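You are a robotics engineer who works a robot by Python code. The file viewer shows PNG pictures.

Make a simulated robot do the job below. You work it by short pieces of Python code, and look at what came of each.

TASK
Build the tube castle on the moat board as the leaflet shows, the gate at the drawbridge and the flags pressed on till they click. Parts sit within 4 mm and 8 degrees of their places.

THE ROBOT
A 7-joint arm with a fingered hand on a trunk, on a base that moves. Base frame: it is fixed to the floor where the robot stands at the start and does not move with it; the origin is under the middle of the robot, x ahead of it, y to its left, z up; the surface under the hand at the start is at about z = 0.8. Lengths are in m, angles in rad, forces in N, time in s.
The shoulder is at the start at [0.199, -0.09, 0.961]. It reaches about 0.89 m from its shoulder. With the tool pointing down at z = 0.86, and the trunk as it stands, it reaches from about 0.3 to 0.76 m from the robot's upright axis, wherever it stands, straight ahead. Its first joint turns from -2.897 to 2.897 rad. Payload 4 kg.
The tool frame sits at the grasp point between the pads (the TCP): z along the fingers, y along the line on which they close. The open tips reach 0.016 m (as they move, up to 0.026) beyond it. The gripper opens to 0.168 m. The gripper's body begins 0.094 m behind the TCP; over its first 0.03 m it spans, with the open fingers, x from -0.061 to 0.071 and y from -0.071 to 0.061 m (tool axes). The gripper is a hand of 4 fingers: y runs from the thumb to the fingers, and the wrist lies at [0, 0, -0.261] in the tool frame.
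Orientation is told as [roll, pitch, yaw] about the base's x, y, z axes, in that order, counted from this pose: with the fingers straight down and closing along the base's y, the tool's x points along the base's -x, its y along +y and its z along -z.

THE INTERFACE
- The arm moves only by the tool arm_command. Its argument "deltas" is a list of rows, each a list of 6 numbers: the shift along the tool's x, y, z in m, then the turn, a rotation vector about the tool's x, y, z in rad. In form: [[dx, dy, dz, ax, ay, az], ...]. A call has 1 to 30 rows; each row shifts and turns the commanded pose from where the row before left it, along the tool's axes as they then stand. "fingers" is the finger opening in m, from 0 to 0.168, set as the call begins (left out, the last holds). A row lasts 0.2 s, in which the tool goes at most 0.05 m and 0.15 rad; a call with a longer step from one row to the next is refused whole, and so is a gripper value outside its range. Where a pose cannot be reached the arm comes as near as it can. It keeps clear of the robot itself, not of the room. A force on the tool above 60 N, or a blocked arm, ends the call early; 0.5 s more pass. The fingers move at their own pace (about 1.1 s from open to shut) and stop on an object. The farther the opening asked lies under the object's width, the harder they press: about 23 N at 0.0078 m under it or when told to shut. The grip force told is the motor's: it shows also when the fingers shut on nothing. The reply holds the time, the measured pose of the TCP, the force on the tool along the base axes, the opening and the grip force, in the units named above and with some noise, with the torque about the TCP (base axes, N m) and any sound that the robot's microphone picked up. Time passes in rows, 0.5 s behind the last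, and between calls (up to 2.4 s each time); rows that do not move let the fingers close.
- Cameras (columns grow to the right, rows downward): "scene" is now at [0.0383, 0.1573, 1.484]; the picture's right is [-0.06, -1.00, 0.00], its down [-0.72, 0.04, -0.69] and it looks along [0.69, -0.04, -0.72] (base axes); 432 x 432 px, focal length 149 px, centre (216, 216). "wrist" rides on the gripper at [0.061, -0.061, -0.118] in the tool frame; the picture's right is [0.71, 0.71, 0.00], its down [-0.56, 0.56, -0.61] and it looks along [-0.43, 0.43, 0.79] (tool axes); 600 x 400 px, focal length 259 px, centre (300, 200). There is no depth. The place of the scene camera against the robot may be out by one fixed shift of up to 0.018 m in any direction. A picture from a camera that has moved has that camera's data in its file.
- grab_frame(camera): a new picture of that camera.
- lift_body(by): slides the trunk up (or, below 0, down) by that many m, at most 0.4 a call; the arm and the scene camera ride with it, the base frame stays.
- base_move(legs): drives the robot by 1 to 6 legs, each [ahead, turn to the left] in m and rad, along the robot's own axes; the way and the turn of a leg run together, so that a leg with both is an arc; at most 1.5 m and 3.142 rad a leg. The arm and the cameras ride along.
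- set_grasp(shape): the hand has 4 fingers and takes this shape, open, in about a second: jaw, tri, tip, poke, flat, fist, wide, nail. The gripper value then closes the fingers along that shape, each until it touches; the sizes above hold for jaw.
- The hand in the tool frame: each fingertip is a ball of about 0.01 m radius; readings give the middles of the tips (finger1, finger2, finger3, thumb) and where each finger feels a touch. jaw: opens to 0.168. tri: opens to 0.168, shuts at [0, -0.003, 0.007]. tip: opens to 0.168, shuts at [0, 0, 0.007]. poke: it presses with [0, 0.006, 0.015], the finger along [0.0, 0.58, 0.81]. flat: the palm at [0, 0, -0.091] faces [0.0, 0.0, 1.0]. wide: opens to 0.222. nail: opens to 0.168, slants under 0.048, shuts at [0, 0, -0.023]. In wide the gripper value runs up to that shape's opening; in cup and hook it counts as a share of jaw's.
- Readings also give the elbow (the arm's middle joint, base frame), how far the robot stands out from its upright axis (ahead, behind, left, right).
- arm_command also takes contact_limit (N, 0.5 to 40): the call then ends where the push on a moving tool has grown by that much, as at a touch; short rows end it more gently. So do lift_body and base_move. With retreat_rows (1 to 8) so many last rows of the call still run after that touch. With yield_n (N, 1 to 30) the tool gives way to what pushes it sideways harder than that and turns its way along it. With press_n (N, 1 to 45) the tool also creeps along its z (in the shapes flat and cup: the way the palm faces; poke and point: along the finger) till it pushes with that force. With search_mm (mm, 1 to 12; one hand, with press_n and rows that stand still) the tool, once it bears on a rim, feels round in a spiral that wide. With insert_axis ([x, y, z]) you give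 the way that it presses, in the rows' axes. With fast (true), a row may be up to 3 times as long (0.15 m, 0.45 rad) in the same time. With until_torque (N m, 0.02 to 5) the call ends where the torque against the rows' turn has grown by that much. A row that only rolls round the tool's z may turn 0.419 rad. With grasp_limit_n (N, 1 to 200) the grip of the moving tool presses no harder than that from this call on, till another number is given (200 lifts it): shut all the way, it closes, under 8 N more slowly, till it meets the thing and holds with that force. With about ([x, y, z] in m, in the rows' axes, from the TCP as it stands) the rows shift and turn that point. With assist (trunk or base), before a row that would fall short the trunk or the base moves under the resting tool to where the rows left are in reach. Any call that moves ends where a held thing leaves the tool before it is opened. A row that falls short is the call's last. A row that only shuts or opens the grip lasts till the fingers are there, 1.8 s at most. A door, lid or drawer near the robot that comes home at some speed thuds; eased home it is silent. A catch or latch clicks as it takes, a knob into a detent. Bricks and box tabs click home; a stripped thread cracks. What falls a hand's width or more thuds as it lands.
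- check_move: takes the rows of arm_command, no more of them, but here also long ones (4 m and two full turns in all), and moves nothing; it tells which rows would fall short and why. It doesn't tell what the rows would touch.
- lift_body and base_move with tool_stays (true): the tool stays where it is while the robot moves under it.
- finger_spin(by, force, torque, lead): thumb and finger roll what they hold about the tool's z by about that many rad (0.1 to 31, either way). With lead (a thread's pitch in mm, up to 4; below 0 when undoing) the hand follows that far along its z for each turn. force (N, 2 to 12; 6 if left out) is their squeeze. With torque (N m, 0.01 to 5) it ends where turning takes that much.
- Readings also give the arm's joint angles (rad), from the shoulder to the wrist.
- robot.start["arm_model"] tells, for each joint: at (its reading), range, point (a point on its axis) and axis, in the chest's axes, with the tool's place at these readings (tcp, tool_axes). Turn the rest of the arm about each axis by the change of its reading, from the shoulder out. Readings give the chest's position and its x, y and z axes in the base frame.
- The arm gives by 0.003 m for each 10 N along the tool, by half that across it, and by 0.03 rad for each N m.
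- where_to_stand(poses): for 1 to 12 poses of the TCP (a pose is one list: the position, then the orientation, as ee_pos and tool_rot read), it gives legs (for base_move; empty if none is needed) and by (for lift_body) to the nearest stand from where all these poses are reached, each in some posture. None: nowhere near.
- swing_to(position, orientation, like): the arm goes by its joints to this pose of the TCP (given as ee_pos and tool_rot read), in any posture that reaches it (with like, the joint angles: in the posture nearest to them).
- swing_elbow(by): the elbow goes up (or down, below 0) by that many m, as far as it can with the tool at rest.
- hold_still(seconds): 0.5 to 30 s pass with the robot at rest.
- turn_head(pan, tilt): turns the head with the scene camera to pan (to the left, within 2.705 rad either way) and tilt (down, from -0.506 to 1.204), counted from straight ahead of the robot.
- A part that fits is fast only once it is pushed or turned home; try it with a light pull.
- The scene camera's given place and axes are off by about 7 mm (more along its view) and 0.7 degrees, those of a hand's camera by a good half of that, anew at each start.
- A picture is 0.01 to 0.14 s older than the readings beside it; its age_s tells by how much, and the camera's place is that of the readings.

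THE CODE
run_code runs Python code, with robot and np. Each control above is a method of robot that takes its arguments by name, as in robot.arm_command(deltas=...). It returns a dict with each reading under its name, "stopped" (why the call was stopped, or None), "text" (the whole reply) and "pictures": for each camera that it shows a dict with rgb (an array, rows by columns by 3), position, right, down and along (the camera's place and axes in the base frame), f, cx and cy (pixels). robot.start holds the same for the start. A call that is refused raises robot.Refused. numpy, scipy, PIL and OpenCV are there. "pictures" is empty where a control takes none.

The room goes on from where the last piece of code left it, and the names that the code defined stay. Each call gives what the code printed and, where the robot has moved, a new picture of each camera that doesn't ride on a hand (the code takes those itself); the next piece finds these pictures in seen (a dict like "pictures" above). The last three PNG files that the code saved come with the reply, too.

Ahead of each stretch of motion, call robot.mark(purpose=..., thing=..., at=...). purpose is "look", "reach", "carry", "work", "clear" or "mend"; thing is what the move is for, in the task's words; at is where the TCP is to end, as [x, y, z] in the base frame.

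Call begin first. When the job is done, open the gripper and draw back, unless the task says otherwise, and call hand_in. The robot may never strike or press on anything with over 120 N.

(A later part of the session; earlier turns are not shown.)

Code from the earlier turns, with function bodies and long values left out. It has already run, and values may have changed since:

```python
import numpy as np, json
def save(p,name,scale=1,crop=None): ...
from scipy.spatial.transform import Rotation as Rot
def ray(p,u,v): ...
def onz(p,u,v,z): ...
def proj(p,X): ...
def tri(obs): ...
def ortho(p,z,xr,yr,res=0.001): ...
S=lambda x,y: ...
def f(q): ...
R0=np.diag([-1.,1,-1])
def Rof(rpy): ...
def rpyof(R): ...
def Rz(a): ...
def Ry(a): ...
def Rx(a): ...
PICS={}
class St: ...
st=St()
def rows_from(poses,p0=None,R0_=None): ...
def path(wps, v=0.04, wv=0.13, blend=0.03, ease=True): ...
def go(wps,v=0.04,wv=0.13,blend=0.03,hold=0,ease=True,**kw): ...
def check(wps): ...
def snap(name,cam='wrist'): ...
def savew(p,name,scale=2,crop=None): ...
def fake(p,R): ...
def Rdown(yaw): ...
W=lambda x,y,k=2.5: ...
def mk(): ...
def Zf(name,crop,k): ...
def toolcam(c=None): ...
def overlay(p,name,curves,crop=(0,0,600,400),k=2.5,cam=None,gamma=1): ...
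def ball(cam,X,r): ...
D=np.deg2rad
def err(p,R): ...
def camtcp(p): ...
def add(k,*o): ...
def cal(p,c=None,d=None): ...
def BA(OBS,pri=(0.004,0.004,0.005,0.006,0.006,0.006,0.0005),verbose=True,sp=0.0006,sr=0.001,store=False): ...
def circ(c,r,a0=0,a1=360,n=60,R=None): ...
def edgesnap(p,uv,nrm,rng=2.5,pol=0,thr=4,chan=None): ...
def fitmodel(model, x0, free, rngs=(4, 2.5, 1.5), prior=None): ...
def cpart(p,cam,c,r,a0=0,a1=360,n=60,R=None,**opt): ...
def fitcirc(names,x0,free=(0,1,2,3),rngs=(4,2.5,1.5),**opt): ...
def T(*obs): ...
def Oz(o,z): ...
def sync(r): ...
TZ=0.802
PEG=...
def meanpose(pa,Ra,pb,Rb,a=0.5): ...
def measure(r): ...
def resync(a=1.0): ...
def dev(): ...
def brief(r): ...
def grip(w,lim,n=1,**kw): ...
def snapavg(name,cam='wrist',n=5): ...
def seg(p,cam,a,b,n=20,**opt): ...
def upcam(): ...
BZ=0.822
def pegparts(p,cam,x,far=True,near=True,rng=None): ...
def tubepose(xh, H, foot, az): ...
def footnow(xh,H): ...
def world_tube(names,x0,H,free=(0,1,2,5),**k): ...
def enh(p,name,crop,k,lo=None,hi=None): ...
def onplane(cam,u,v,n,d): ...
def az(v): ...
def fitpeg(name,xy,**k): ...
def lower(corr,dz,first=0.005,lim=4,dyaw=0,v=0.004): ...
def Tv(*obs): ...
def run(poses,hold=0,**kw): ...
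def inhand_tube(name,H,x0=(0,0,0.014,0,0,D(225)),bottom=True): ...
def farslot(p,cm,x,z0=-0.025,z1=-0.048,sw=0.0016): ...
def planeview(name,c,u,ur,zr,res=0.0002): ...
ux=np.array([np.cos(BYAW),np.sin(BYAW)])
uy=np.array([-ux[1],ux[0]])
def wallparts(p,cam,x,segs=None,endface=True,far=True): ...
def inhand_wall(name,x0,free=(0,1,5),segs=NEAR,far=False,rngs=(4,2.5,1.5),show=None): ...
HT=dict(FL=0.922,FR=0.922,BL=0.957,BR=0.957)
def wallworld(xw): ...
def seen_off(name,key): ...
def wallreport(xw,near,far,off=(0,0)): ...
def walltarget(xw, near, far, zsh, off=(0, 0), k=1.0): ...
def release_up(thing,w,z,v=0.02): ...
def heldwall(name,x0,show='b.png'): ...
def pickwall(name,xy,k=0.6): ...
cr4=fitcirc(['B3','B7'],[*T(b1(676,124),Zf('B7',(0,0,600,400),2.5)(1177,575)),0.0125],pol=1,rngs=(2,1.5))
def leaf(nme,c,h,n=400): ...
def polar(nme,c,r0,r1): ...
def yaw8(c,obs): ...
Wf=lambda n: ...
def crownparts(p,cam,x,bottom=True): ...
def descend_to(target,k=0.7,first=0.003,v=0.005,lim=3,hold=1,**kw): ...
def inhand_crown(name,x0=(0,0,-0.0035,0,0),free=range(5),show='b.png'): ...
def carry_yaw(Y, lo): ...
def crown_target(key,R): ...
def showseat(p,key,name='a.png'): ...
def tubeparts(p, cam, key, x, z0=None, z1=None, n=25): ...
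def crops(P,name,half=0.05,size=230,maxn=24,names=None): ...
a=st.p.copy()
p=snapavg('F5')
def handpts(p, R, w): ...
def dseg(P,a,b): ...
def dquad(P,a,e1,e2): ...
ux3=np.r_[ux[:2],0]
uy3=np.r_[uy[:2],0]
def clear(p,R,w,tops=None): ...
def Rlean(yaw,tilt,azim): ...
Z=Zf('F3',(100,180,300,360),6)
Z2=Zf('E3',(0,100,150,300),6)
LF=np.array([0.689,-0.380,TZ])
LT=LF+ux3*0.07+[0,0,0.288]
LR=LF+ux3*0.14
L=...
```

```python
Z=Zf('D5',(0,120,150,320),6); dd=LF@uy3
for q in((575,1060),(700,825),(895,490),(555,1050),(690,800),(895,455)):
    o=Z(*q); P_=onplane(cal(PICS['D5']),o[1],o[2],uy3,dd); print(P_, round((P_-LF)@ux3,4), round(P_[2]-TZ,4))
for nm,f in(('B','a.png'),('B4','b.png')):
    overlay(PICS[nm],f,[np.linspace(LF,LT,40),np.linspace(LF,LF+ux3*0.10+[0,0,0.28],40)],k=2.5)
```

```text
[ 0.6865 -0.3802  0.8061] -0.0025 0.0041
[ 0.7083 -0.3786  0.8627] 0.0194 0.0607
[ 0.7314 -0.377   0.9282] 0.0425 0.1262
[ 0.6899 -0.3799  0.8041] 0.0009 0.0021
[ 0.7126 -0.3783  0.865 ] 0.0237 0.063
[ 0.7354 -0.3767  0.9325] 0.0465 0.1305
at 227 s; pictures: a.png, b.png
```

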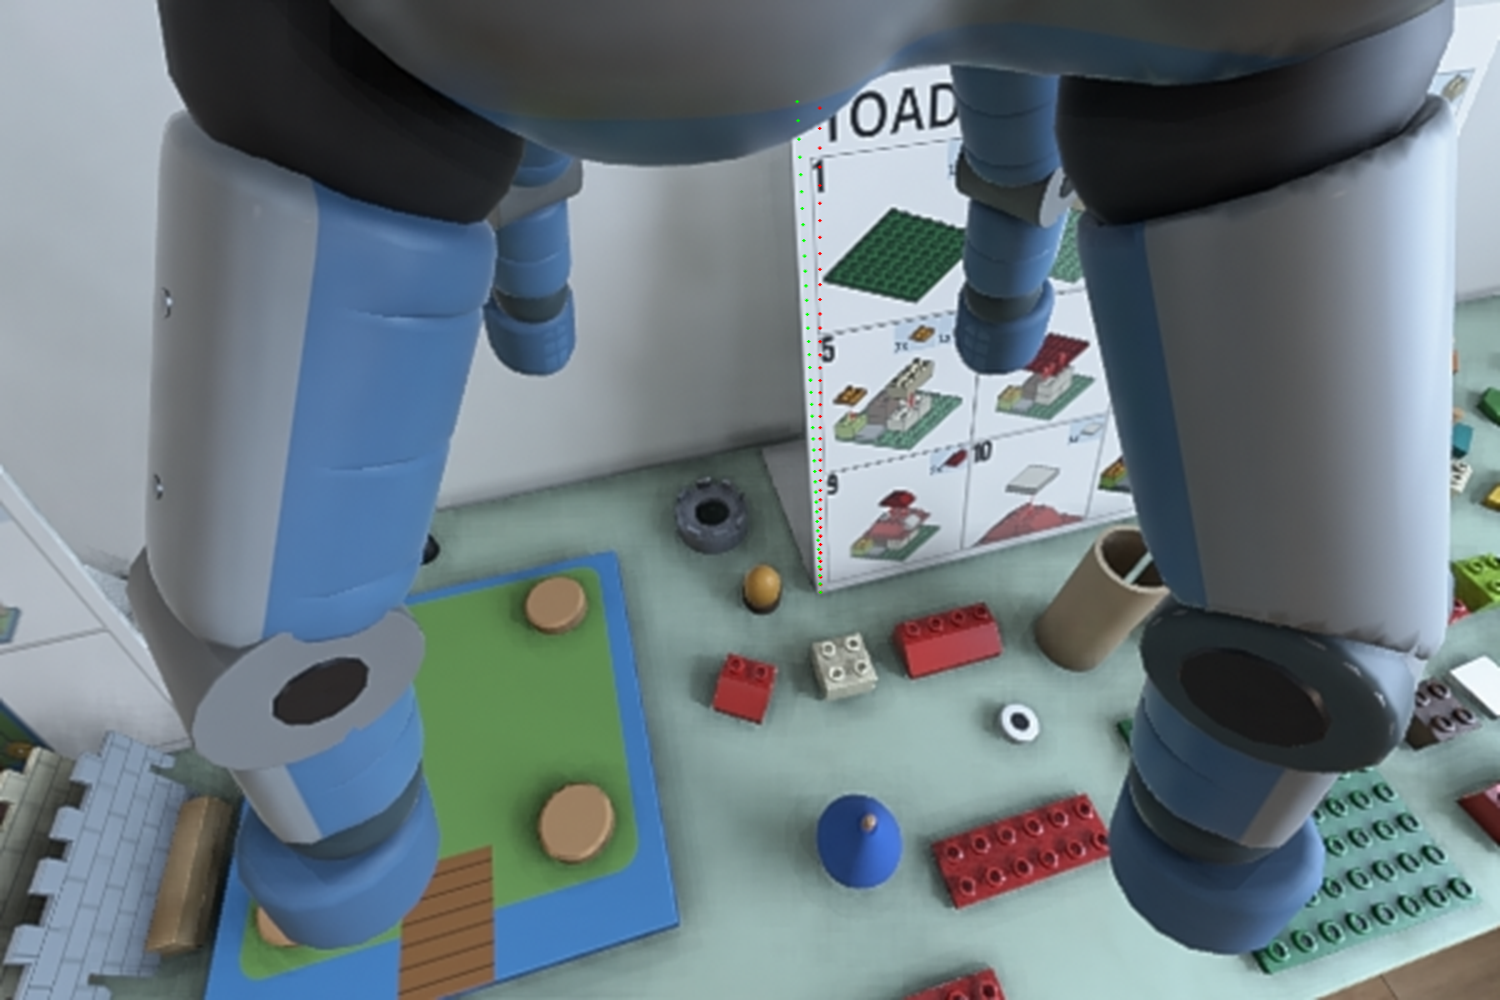

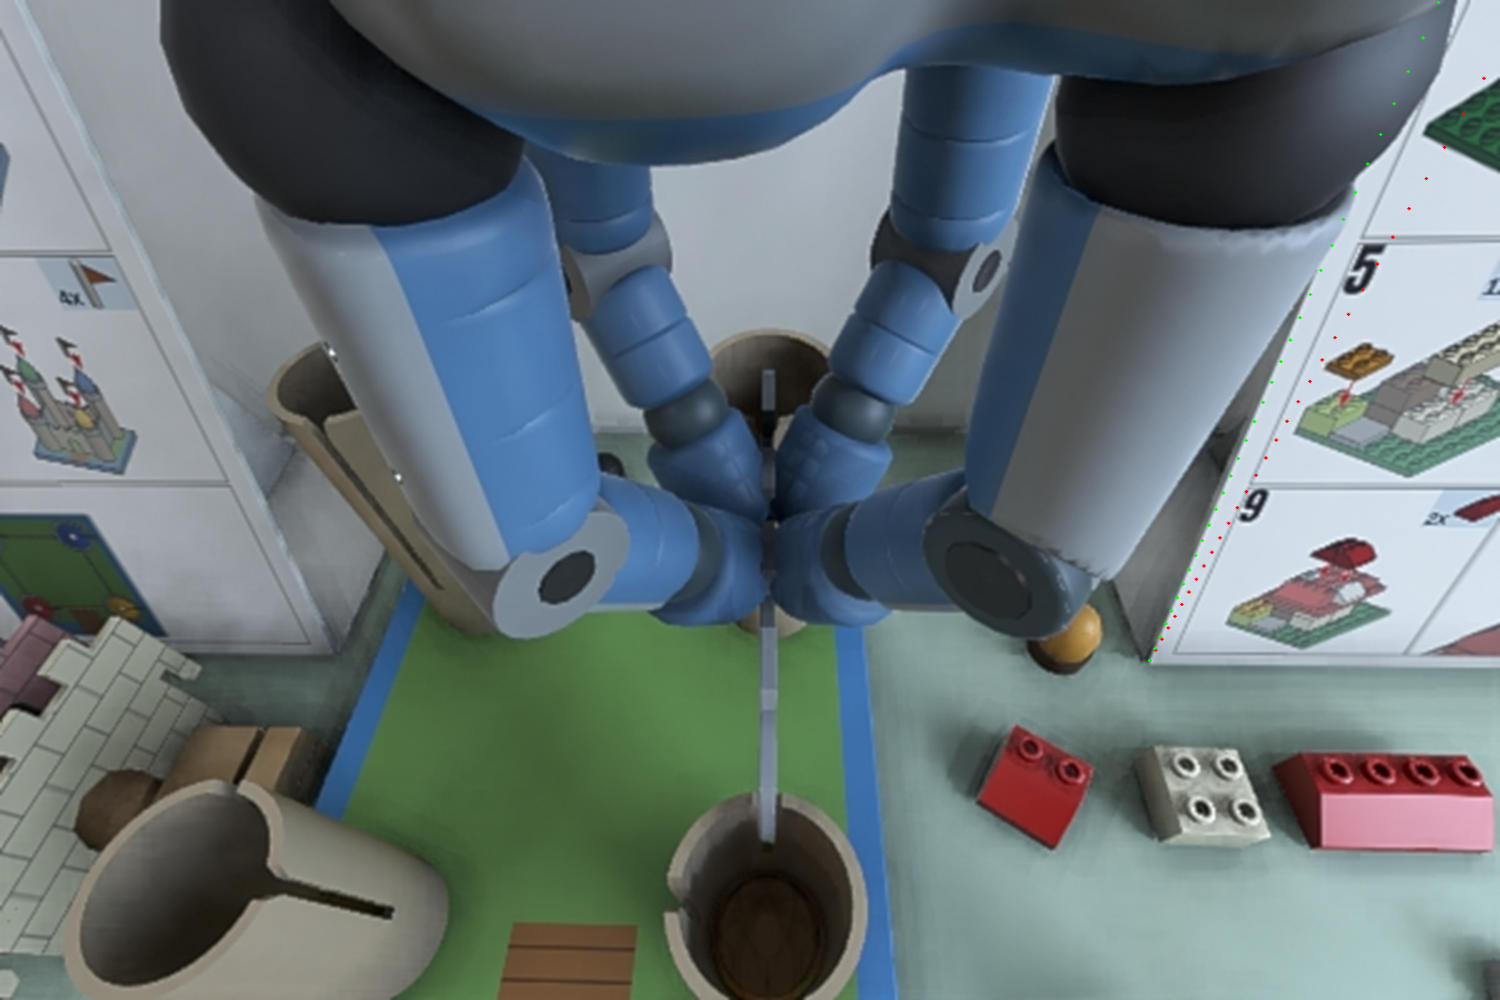

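```python
LF=np.array([0.688,-0.379,TZ]); LT=LF+ux3*0.104+[0,0,0.288]
def clear(p,R,w,tops=None):
    P,r_=handpts(p,R,w); o={}
    o['wall']=((0.811-0.068*P[:,1]-P[:,0])*0.998-r_).min()
    o['lf']=(dquad(P,LF,LT-LF,-uy3*0.42)-r_).min()
    for k in('BR','BL'): o[k]=(dseg(P,[*PEG[k],BZ],[*PEG[k],(tops or {}).get(k,0.945)])-0.026-r_).min()
    o['acorn']=(dseg(P,[0.688,-0.341,TZ],[0.688,-0.341,TZ+0.025])-0.014-r_).min()
    o['table']=(P[:,2]-r_+0.001-TZ).min()
    return {k:round(float(v)*1000,1) for k,v in o.items()}
res=[]
for yaw in(-53,-50,-47,-44,-41):
  for tl in(5,7,9):
    for aa in(95,115,135):
        R_=Rlean(yaw,tl,aa); p_=np.array([cr4[0]-0.0015,cr4[1]+0.002,0.8255]); ax=-R_[:,2]
        cs=[clear(p_+ax*s,R_,0.061) for s in(0,0.02,0.05,0.08,0.11,0.14,0.17)]
        m={k:min(c[k] for c in cs) for k in cs[0]}; res.append((min(m['wall'],m['lf'],m['BR']),yaw,tl,aa,m))
for tl in(5,7,9):
    for q in sorted([q for q in res if q[2]==tl],key=lambda q:-q[0])[:3]: print(q)
```

```text
(6.5, -47, 5, 135, {'wall': 7.2, 'lf': 6.5, 'BR': 11.4, 'BL': 146.1, 'acorn': 9.0, 'table': 2.5})
(5.9, -47, 5, 115, {'wall': 5.9, 'lf': 7.2, 'BR': 9.7, 'BL': 144.2, 'acorn': 9.9, 'table': 2.7})
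(5.0, -50, 5, 135, {'wall': 5.0, 'lf': 8.3, 'BR': 9.5, 'BL': 144.0, 'acorn': 7.0, 'table': 2.5})
(8.0, -47, 7, 135, {'wall': 8.3, 'lf': 8.0, 'BR': 8.0, 'BL': 142.7, 'acorn': 8.5, 'table': 1.1})
(6.4, -44, 7, 95, {'wall': 6.7, 'lf': 6.4, 'BR': 7.0, 'BL': 140.7, 'acorn': 13.0, 'table': 2.3})
(6.0, -44, 7, 115, {'wall': 8.7, 'lf': 6.0, 'BR': 7.5, 'BL': 141.6, 'acorn': 12.0, 'table': 1.4})
(6.5, -44, 9, 135, {'wall': 11.8, 'lf': 6.5, 'BR': 7.4, 'BL': 140.8, 'acorn': 10.1, 'table': -0.2})
(5.1, -41, 9, 115, {'wall': 11.8, 'lf': 5.1, 'BR': 6.0, 'BL': 138.8, 'acorn': 14.1, 'table': 0.3})
(4.9, -47, 9, 135, {'wall': 9.5, 'lf': 9.5, 'BR': 4.9, 'BL': 138.4, 'acorn': 7.9, 'table': -0.2})
at 227 s; pictures: none, as the robot has not moved
```

```python
robot.mark(purpose='clear',thing='third crown',at=[0.564,-0.212,0.965])
r=grip(0.061,7.5,n=1)
R4=Rlean(-47,5.5,135); ax4=-R4[:,2]; g4=np.array([cr4[0]-0.0015,cr4[1]+0.002,0.8255])
robot.mark(purpose='reach',thing='fourth crown',at=g4.round(4).tolist())
a=st.p.copy()
W=[(a+[0,0,0.045],None),([0.63,-0.26,1.0],R4),(g4+ax4*0.175,R4),(g4+ax4*0.125,R4)]
for q,_ in path(W,0.02,0.13,0.025,False)[::2]: print(q.round(3),clear(q,_,0.061))
check(W+[(g4,R4)])
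```

```text
t 228.1 pos [0.5632, -0.2112, 0.9253] rot [0.001, -0.002, -0.929] F [-0.9, 0.2, -0.1] T [-0.01, -0.01, 0.02] w 0.0611 gf 0.0 stop None
    ['mean force: [-0.04, -0.04, 1.52]']
   meas-cmd mm [-1.2  0.9 -1.8] [-0.9  0.2 -0.7] mrad [-1.7 -1.7  2.1]
    tips [[0.0402, -0.0002, 0.008], [0.0005, 0.0399, 0.0069], [-0.0403, 0.0003, 0.0073], [0.0003, -0.0404, 0.0076]]
[ 0.564 -0.212  0.946] {'wall': 187.7, 'lf': 164.7, 'BR': 56.5, 'BL': 93.7, 'acorn': 152.8, 'table': 126.7}
[ 0.575 -0.22   0.975] {'wall': 179.0, 'lf': 160.7, 'BR': 57.1, 'BL': 107.0, 'acorn': 164.1, 'table': 155.3}
[ 0.603 -0.24   0.988] {'wall': 155.5, 'lf': 132.5, 'BR': 38.2, 'BL': 118.0, 'acorn': 155.8, 'table': 166.7}
[ 0.633 -0.26   0.998] {'wall': 129.6, 'lf': 102.3, 'BR': 28.3, 'BL': 131.8, 'acorn': 152.4, 'table': 175.0}
[ 0.669 -0.273  1.   ] {'wall': 95.4, 'lf': 67.9, 'BR': 27.4, 'BL': 144.7, 'acorn': 148.6, 'table': 176.6}
[ 0.705 -0.286  1.   ] {'wall': 60.3, 'lf': 35.1, 'BR': 35.6, 'BL': 152.1, 'acorn': 142.8, 'table': 176.5}
[ 0.738 -0.298  0.997] {'wall': 27.9, 'lf': 13.1, 'BR': 40.9, 'BL': 158.8, 'acorn': 139.0, 'table': 173.2}
[ 0.75  -0.303  0.969] {'wall': 16.6, 'lf': 15.5, 'BR': 33.1, 'BL': 152.5, 'acorn': 113.5, 'table': 145.6}
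every row is in reach
fingertips at the last pose, as now bent (base frame): [[0.731, -0.285, 0.813], [0.788, -0.287, 0.817], [0.785, -0.343, 0.821], [0.729, -0.341, 0.817]]
at 228 s; pictures: scene
```

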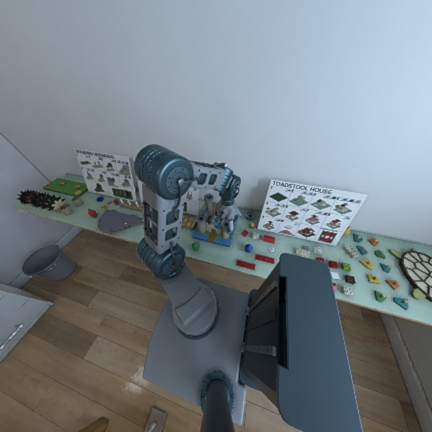

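```python
W=[(a+[0,0,0.045],None),([0.63,-0.255,1.0],R4),(g4+ax4*0.175+[-0.008,0.008,0],R4),(g4+ax4*0.125+[-0.002,0.002,0],R4)]
r=go(W,v=0.032,blend=0.025,hold=2)
p=snapavg('G1')
x=fitcirc(['G1'],[cr4[0],cr4[1],0.819,0.013],free=(0,1),rngs=(4,2,1.5)); print(x-cr4, st.mp)
L=[np.linspace(LF,LT,60),np.array([[0.811-0.068*y,y,TZ] for y in np.linspace(-0.45,0,60)]),circ([0.688,-0.341,TZ],0.014),circ(x[:3],0.026)]
overlay(p,'c.png',L,k=2.5)
overlay(p,'a.png',[circ(x[:3],0.013),circ(x[:3],0.026)],crop=(230,60,350,170),k=9,gamma=0.8)
print(clear(st.mp,st.mR,0.061))
```

```text
t 230.8 pos [0.7466, -0.3031, 0.9499] rot [0.004, -0.096, -0.823] F [-0.5, 0.9, -0.1] T [-0.02, 0.0, -0.01] w 0.0612 gf 0.1 stop None
    ['mean force: [0.4, -0.1, -0.56]']
   meas-cmd mm [-2.3 -0.8 -0. ] [-2.4  0.4 -1.4] mrad [ 0.3  0.1 -2.7]
  fit [ 0.7613 -0.3148  0.819   0.013 ] n 60 med px 0.14
[ 0.0004 -0.     -0.0013  0.0002] [ 0.7465 -0.3025  0.9492]
{'wall': 19.5, 'lf': 17.7, 'BR': 22.1, 'BL': 145.9, 'acorn': 93.7, 'table': 125.9}
at 231 s; pictures: scene, c.png, a.png
```

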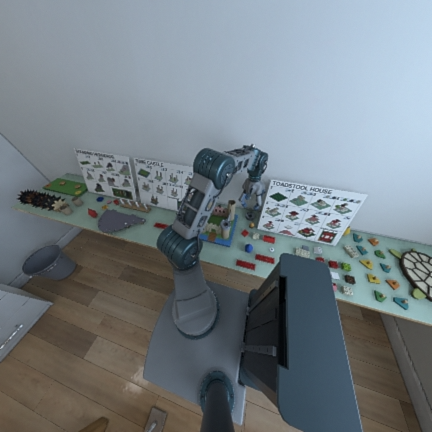

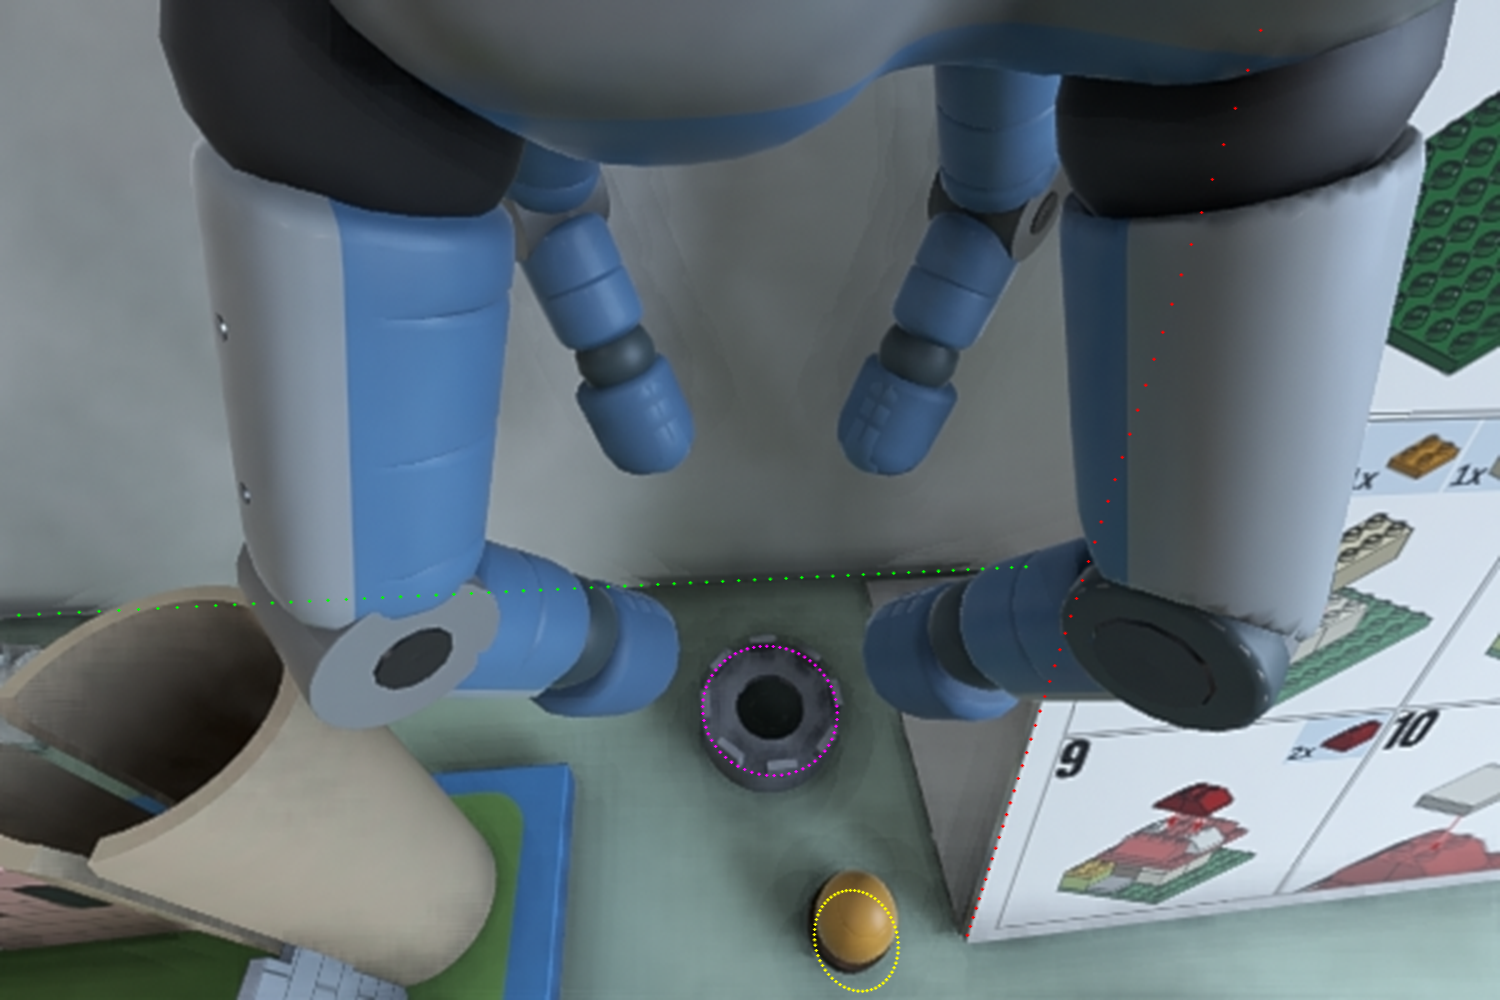

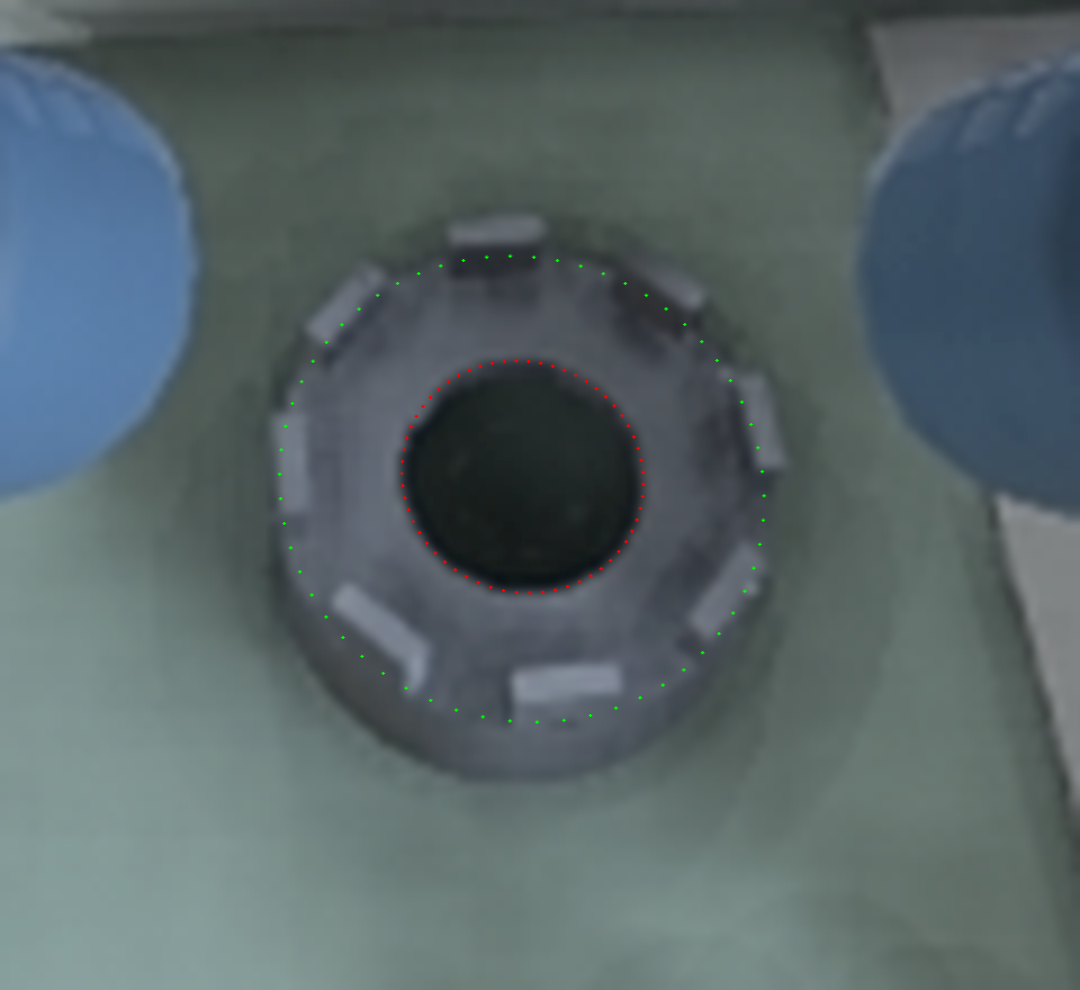

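```python
Z=Zf('G1',(230,60,350,170),9); cr4=x.copy()
Y4=yaw8(x,[Z(497,230),Z(346,304),Z(292,462),Z(380,625),Z(566,681),Z(728,590),Z(762,420)]); print(Y4)
g4=np.array([cr4[0]-0.0012,cr4[1]+0.0015,0.8255])
r=go([(g4+ax4*0.035,R4)],v=0.02,hold=1)
p=snapavg('G2')
x=fitcirc(['G2'],cr4,free=(0,1),rngs=(4,2,1.5)); print(x-cr4, st.mp-(g4+ax4*0.035))
overlay(p,'c.png',L+[circ(x[:3],0.013)],k=2.5)
print(clear(st.mp,st.mR,0.061))
```

```text
(np.float64(5.196254379077142), np.float64(0.9993586348585175))
t 232.4 pos [0.7558, -0.3112, 0.8581] rot [0.004, -0.094, -0.823] F [0.0, 0.2, 0.2] T [0.01, -0.01, -0.05] w 0.0612 gf 0.1 stop None
   meas-cmd mm [-1.9 -0.3 -2.2] [-0.8  0.7 -2.2] mrad [ 0.6 -0.2 -0.9]
  fit [ 0.7607 -0.3154  0.819   0.013 ] n 57 med px 0.19
[-0.0006 -0.0006  0.      0.    ] [-0.0014  0.0002 -0.0022]
{'wall': 10.4, 'lf': 9.6, 'BR': 14.0, 'BL': 148.7, 'acorn': 20.5, 'table': 34.8}
at 232 s; pictures: scene, c.png
```

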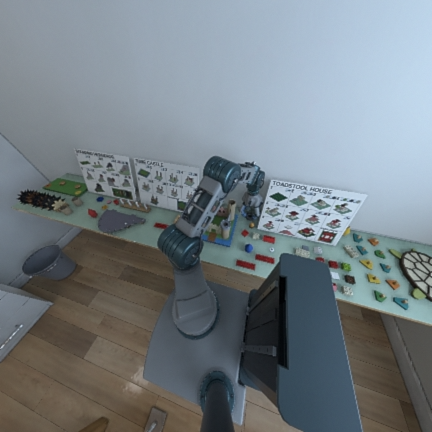

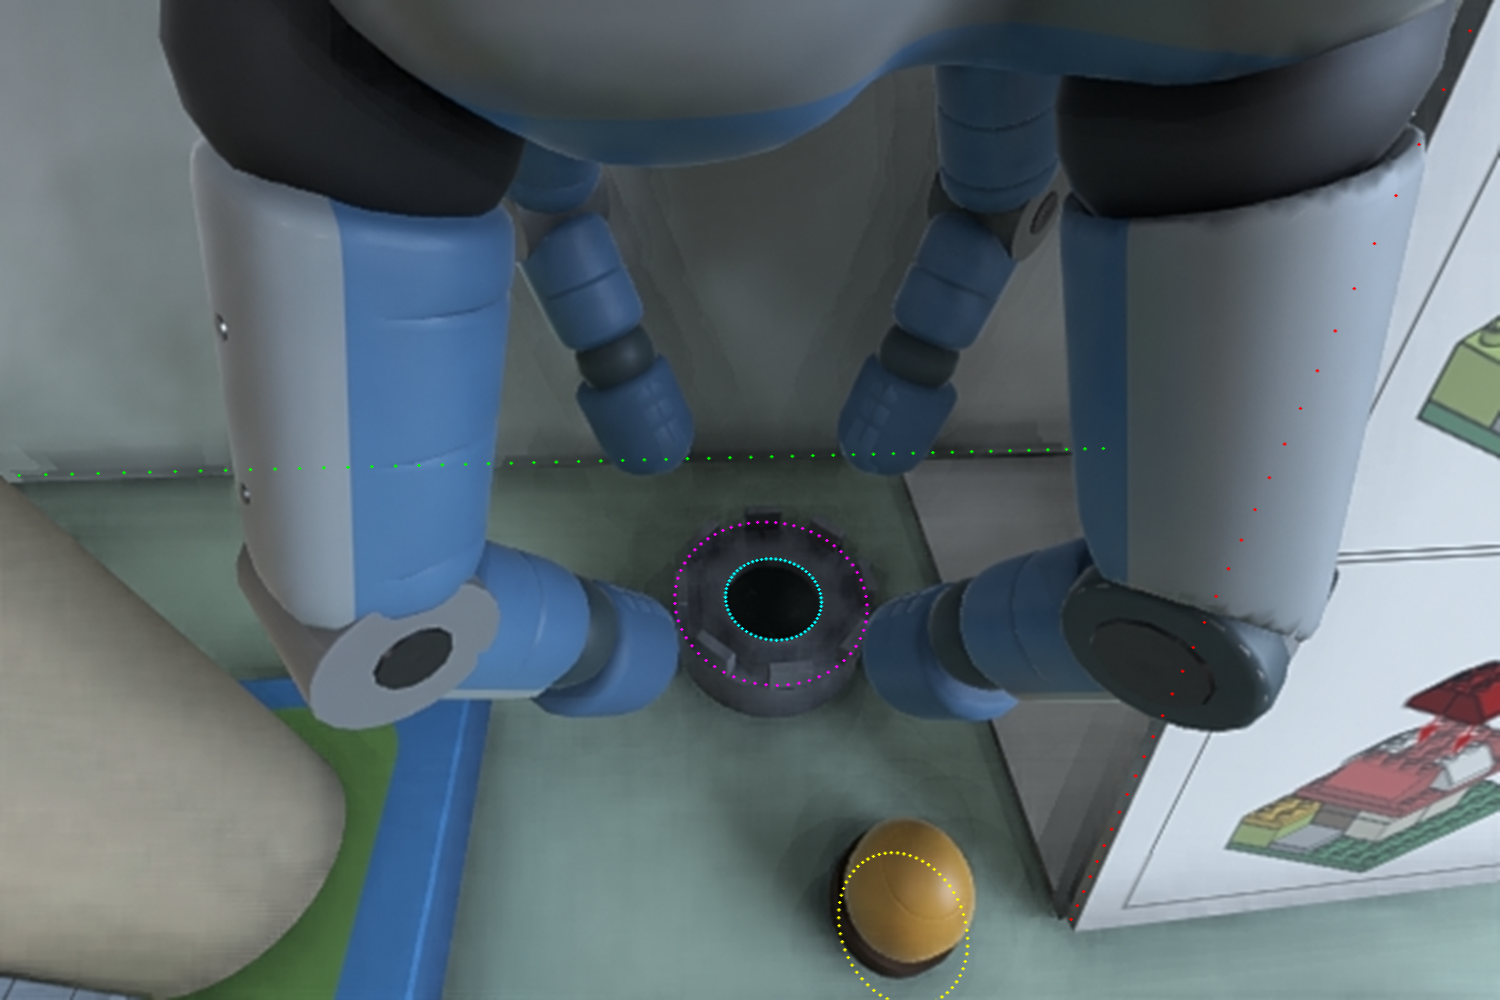

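```python
cr4=(cr4+x)/2
g4=np.array([cr4[0]-0.0005,cr4[1]+0.0008,0.8255]); e=np.array([-0.0009,-0.0003,-0.001])
r=go([(g4-e+[0,0,0.018],R4),(g4-e,R4)],v=0.006,blend=0,ease=False,contact_limit=3)
print(st.mp-g4, clear(st.mp,st.mR,0.061))
if not r['stopped']:
    r=grip(0.0,7.5)
p=snapavg('G3'); savew(p,'c.png',2.5)
x=fitcirc(['G3'],cr4,free=(0,1),rngs=(4,2,1.5)); print(x-cr4)
overlay(p,'a.png',[circ(x[:3],0.013),circ(x[:3],0.026),circ(x[:3]+[0,0,0.008],0.026),circ(x[:3]-[0,0,0.017],0.026)],crop=(215,100,370,250),k=7,gamma=0.6)
```

```text
t 234.1 pos [0.7611, -0.3143, 0.8238] rot [0.004, -0.094, -0.823] F [0.4, 0.1, -0.4] T [-0.01, 0.02, -0.04] w 0.0612 gf 0.1 stop None
   meas-cmd mm [-0.3 -0.3 -2.7] [-0.8  0.3 -2.8] mrad [ 1.3  0.3 -2.7]
[ 0.0004  0.0003 -0.0017] {'wall': 6.0, 'lf': 5.3, 'BR': 18.0, 'BL': 152.4, 'acorn': 9.6, 'table': 0.5}
t 235.2 pos [0.761, -0.3142, 0.8241] rot [0.004, -0.096, -0.823] F [0.1, -0.6, 0.5] T [-0.02, -0.03, 0.0] w 0.0509 gf 7.4 stop None
    ['mean force: [0.04, 0.2, 0.27]', 'touch: [[0.0266, 0.0003, 0.0069], [-0.0013, 0.0248, 0.0064], [-0.0264, -0.0003, 0.0057], [0.0013, -0.027, 0.0059]]']
   meas-cmd mm [-0.4 -0.2 -2.4] [-0.9  0.4 -2.5] mrad [ 0.5 -0.9 -2.5]
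    tips [[0.0345, 0.0003, 0.0061], [-0.0002, 0.0328, 0.0059], [-0.0339, 0.0001, 0.006], [-0.001, -0.0329, 0.0058]]
  fit [ 0.7606 -0.3138  0.819   0.013 ] n 57 med px 0.3
[-0.0003  0.0013  0.      0.    ]
at 235 s; pictures: scene, c.png, a.png
```

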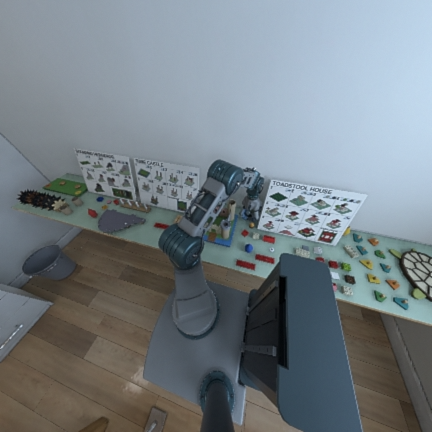

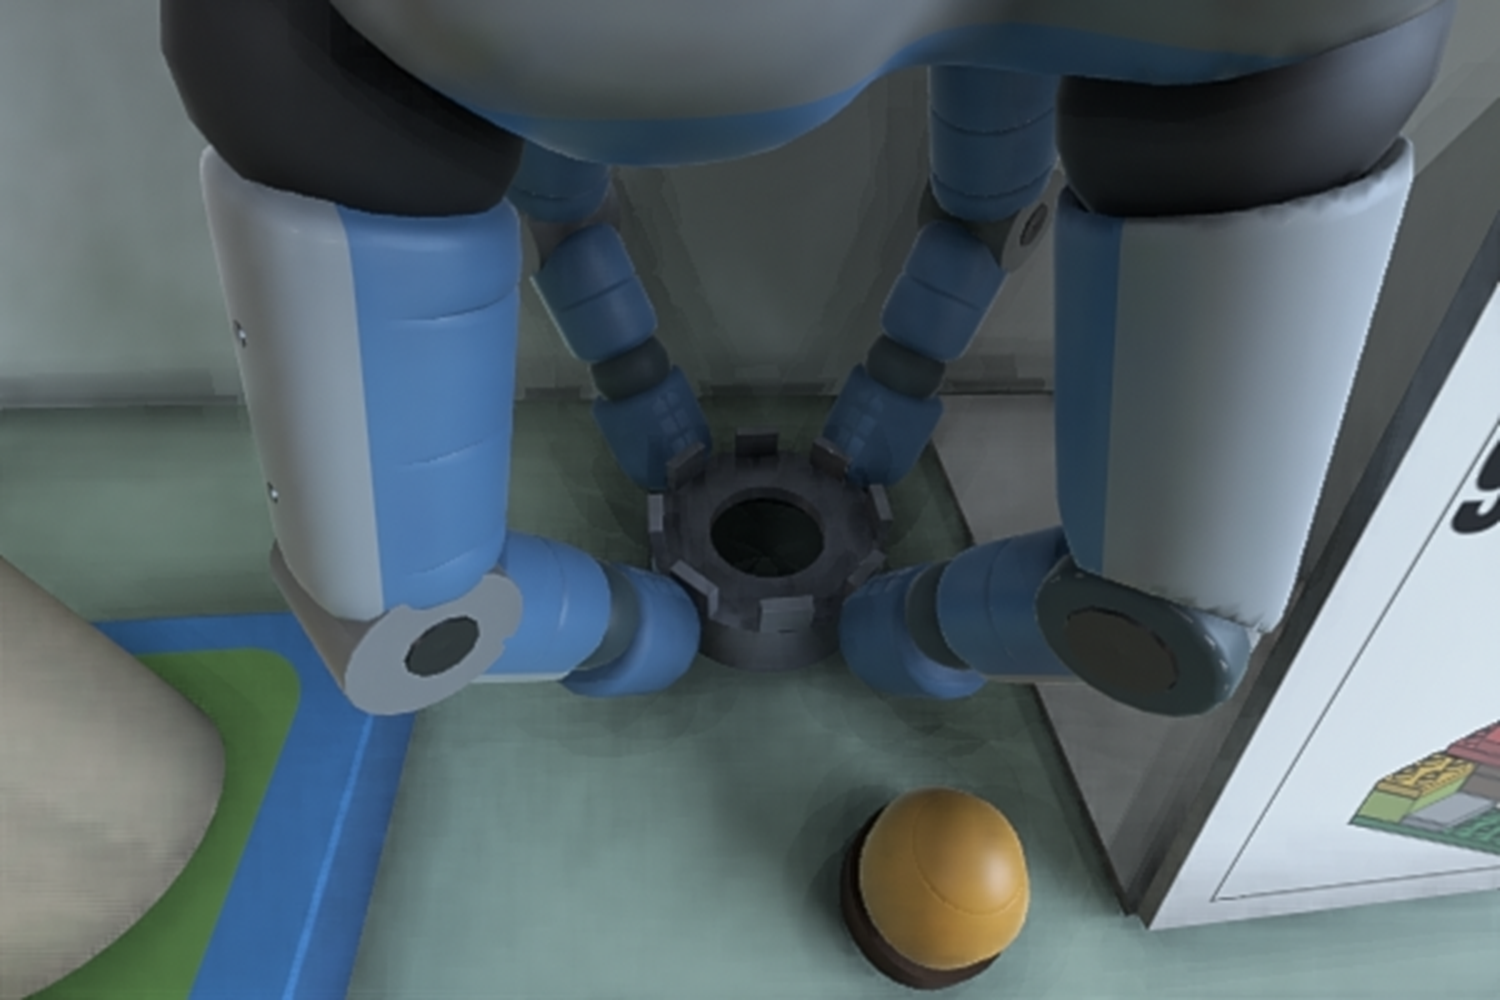

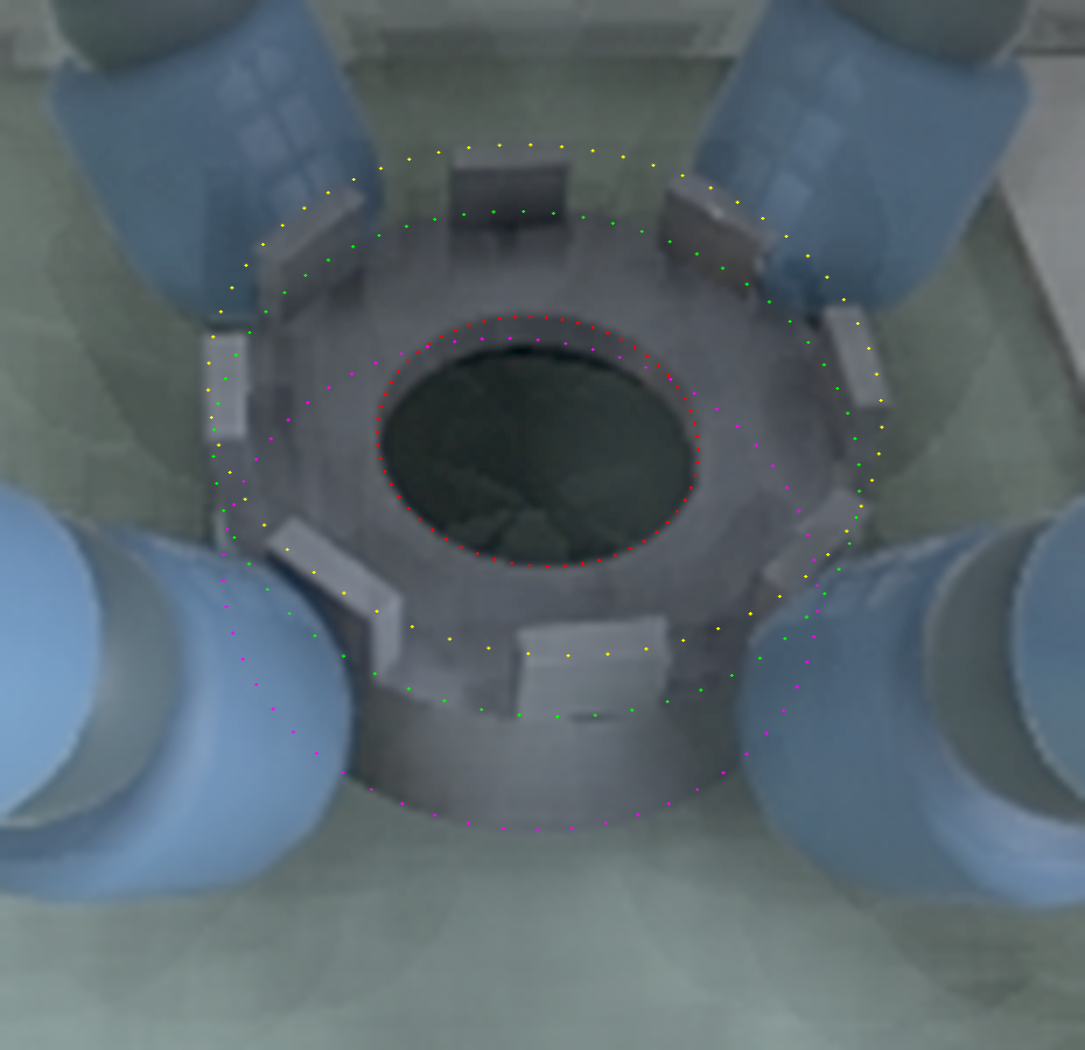

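```python
off4=x[:3]-st.mp; Rg=st.mR.copy(); print(off4)
xt4=(Rg@R0).T@off4; rv=Rot.from_matrix((Rg@R0).T).as_rotvec(); n4=(Rg@R0).T@[0,0,1.]; xc=np.r_[xt4,-n4[1],n4[0]]; print(xc)
tg=crown_target('BR',R4); print(tg)
robot.mark(purpose='carry',thing='fourth crown',at=tg.round(4).tolist())
a=st.p.copy()
W=[(a+ax4*0.06,None),(a+ax4*0.185,None),([tg[0],tg[1],1.018],None),([tg[0],tg[1],tg[2]+0.028],None)]
r=go(W,v=0.028,blend=0.02,hold=3)
p=snapavg('G4'); savew(p,'c.png',2.5)
xc=inhand_crown('G4',xc,free=(0,1))
overlay(p,'a.png',[circ([*PEG['BR'],HT['BR']],0.022),circ([*PEG['BR'],HT['BR']],0.0191),circ([*PEG['BR'],BZ],0.022)],crop=(200,70,390,270),k=6,gamma=0.7)
print(st.mp, crown_target('BR',st.mR))
```

```text
[-0.0001  0.0001 -0.005 ]
[-0.0006 -0.     -0.005  -0.0043  0.096 ]
[ 0.6993 -0.2028  0.965 ]
t 238.5 pos [0.6982, -0.204, 0.9916] rot [0.004, -0.096, -0.823] F [0.5, -0.4, 0.4] T [0.02, 0.03, -0.02] w 0.0511 gf 7.4 stop None
    ['mean force: [0.13, 0.32, 0.01]', 'touch: [[0.0271, 0.0001, 0.0064], [-0.001, 0.0255, 0.0061], [-0.027, -0.0007, 0.0056], [0.0007, -0.0269, 0.005]]']
   meas-cmd mm [-1.1 -1.2 -1.4] [-0.4 -0.1 -2.5] mrad [-1.  -0.2 -2.7]
  fit [-0.0002  0.     -0.005  -0.0043  0.096 ] n 52 med px 0.59
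  fit [-0.0007 -0.0003 -0.005  -0.0043  0.096 ] n 60 med px 0.22
   deck mm [-0.7 -0.3 -5. ] tilt mrad [-4.3 96. ]
[ 0.6986 -0.2035  0.9911] [ 0.6995 -0.2026  0.9651]
at 239 s; pictures: scene, c.png, b.png, a.png
```

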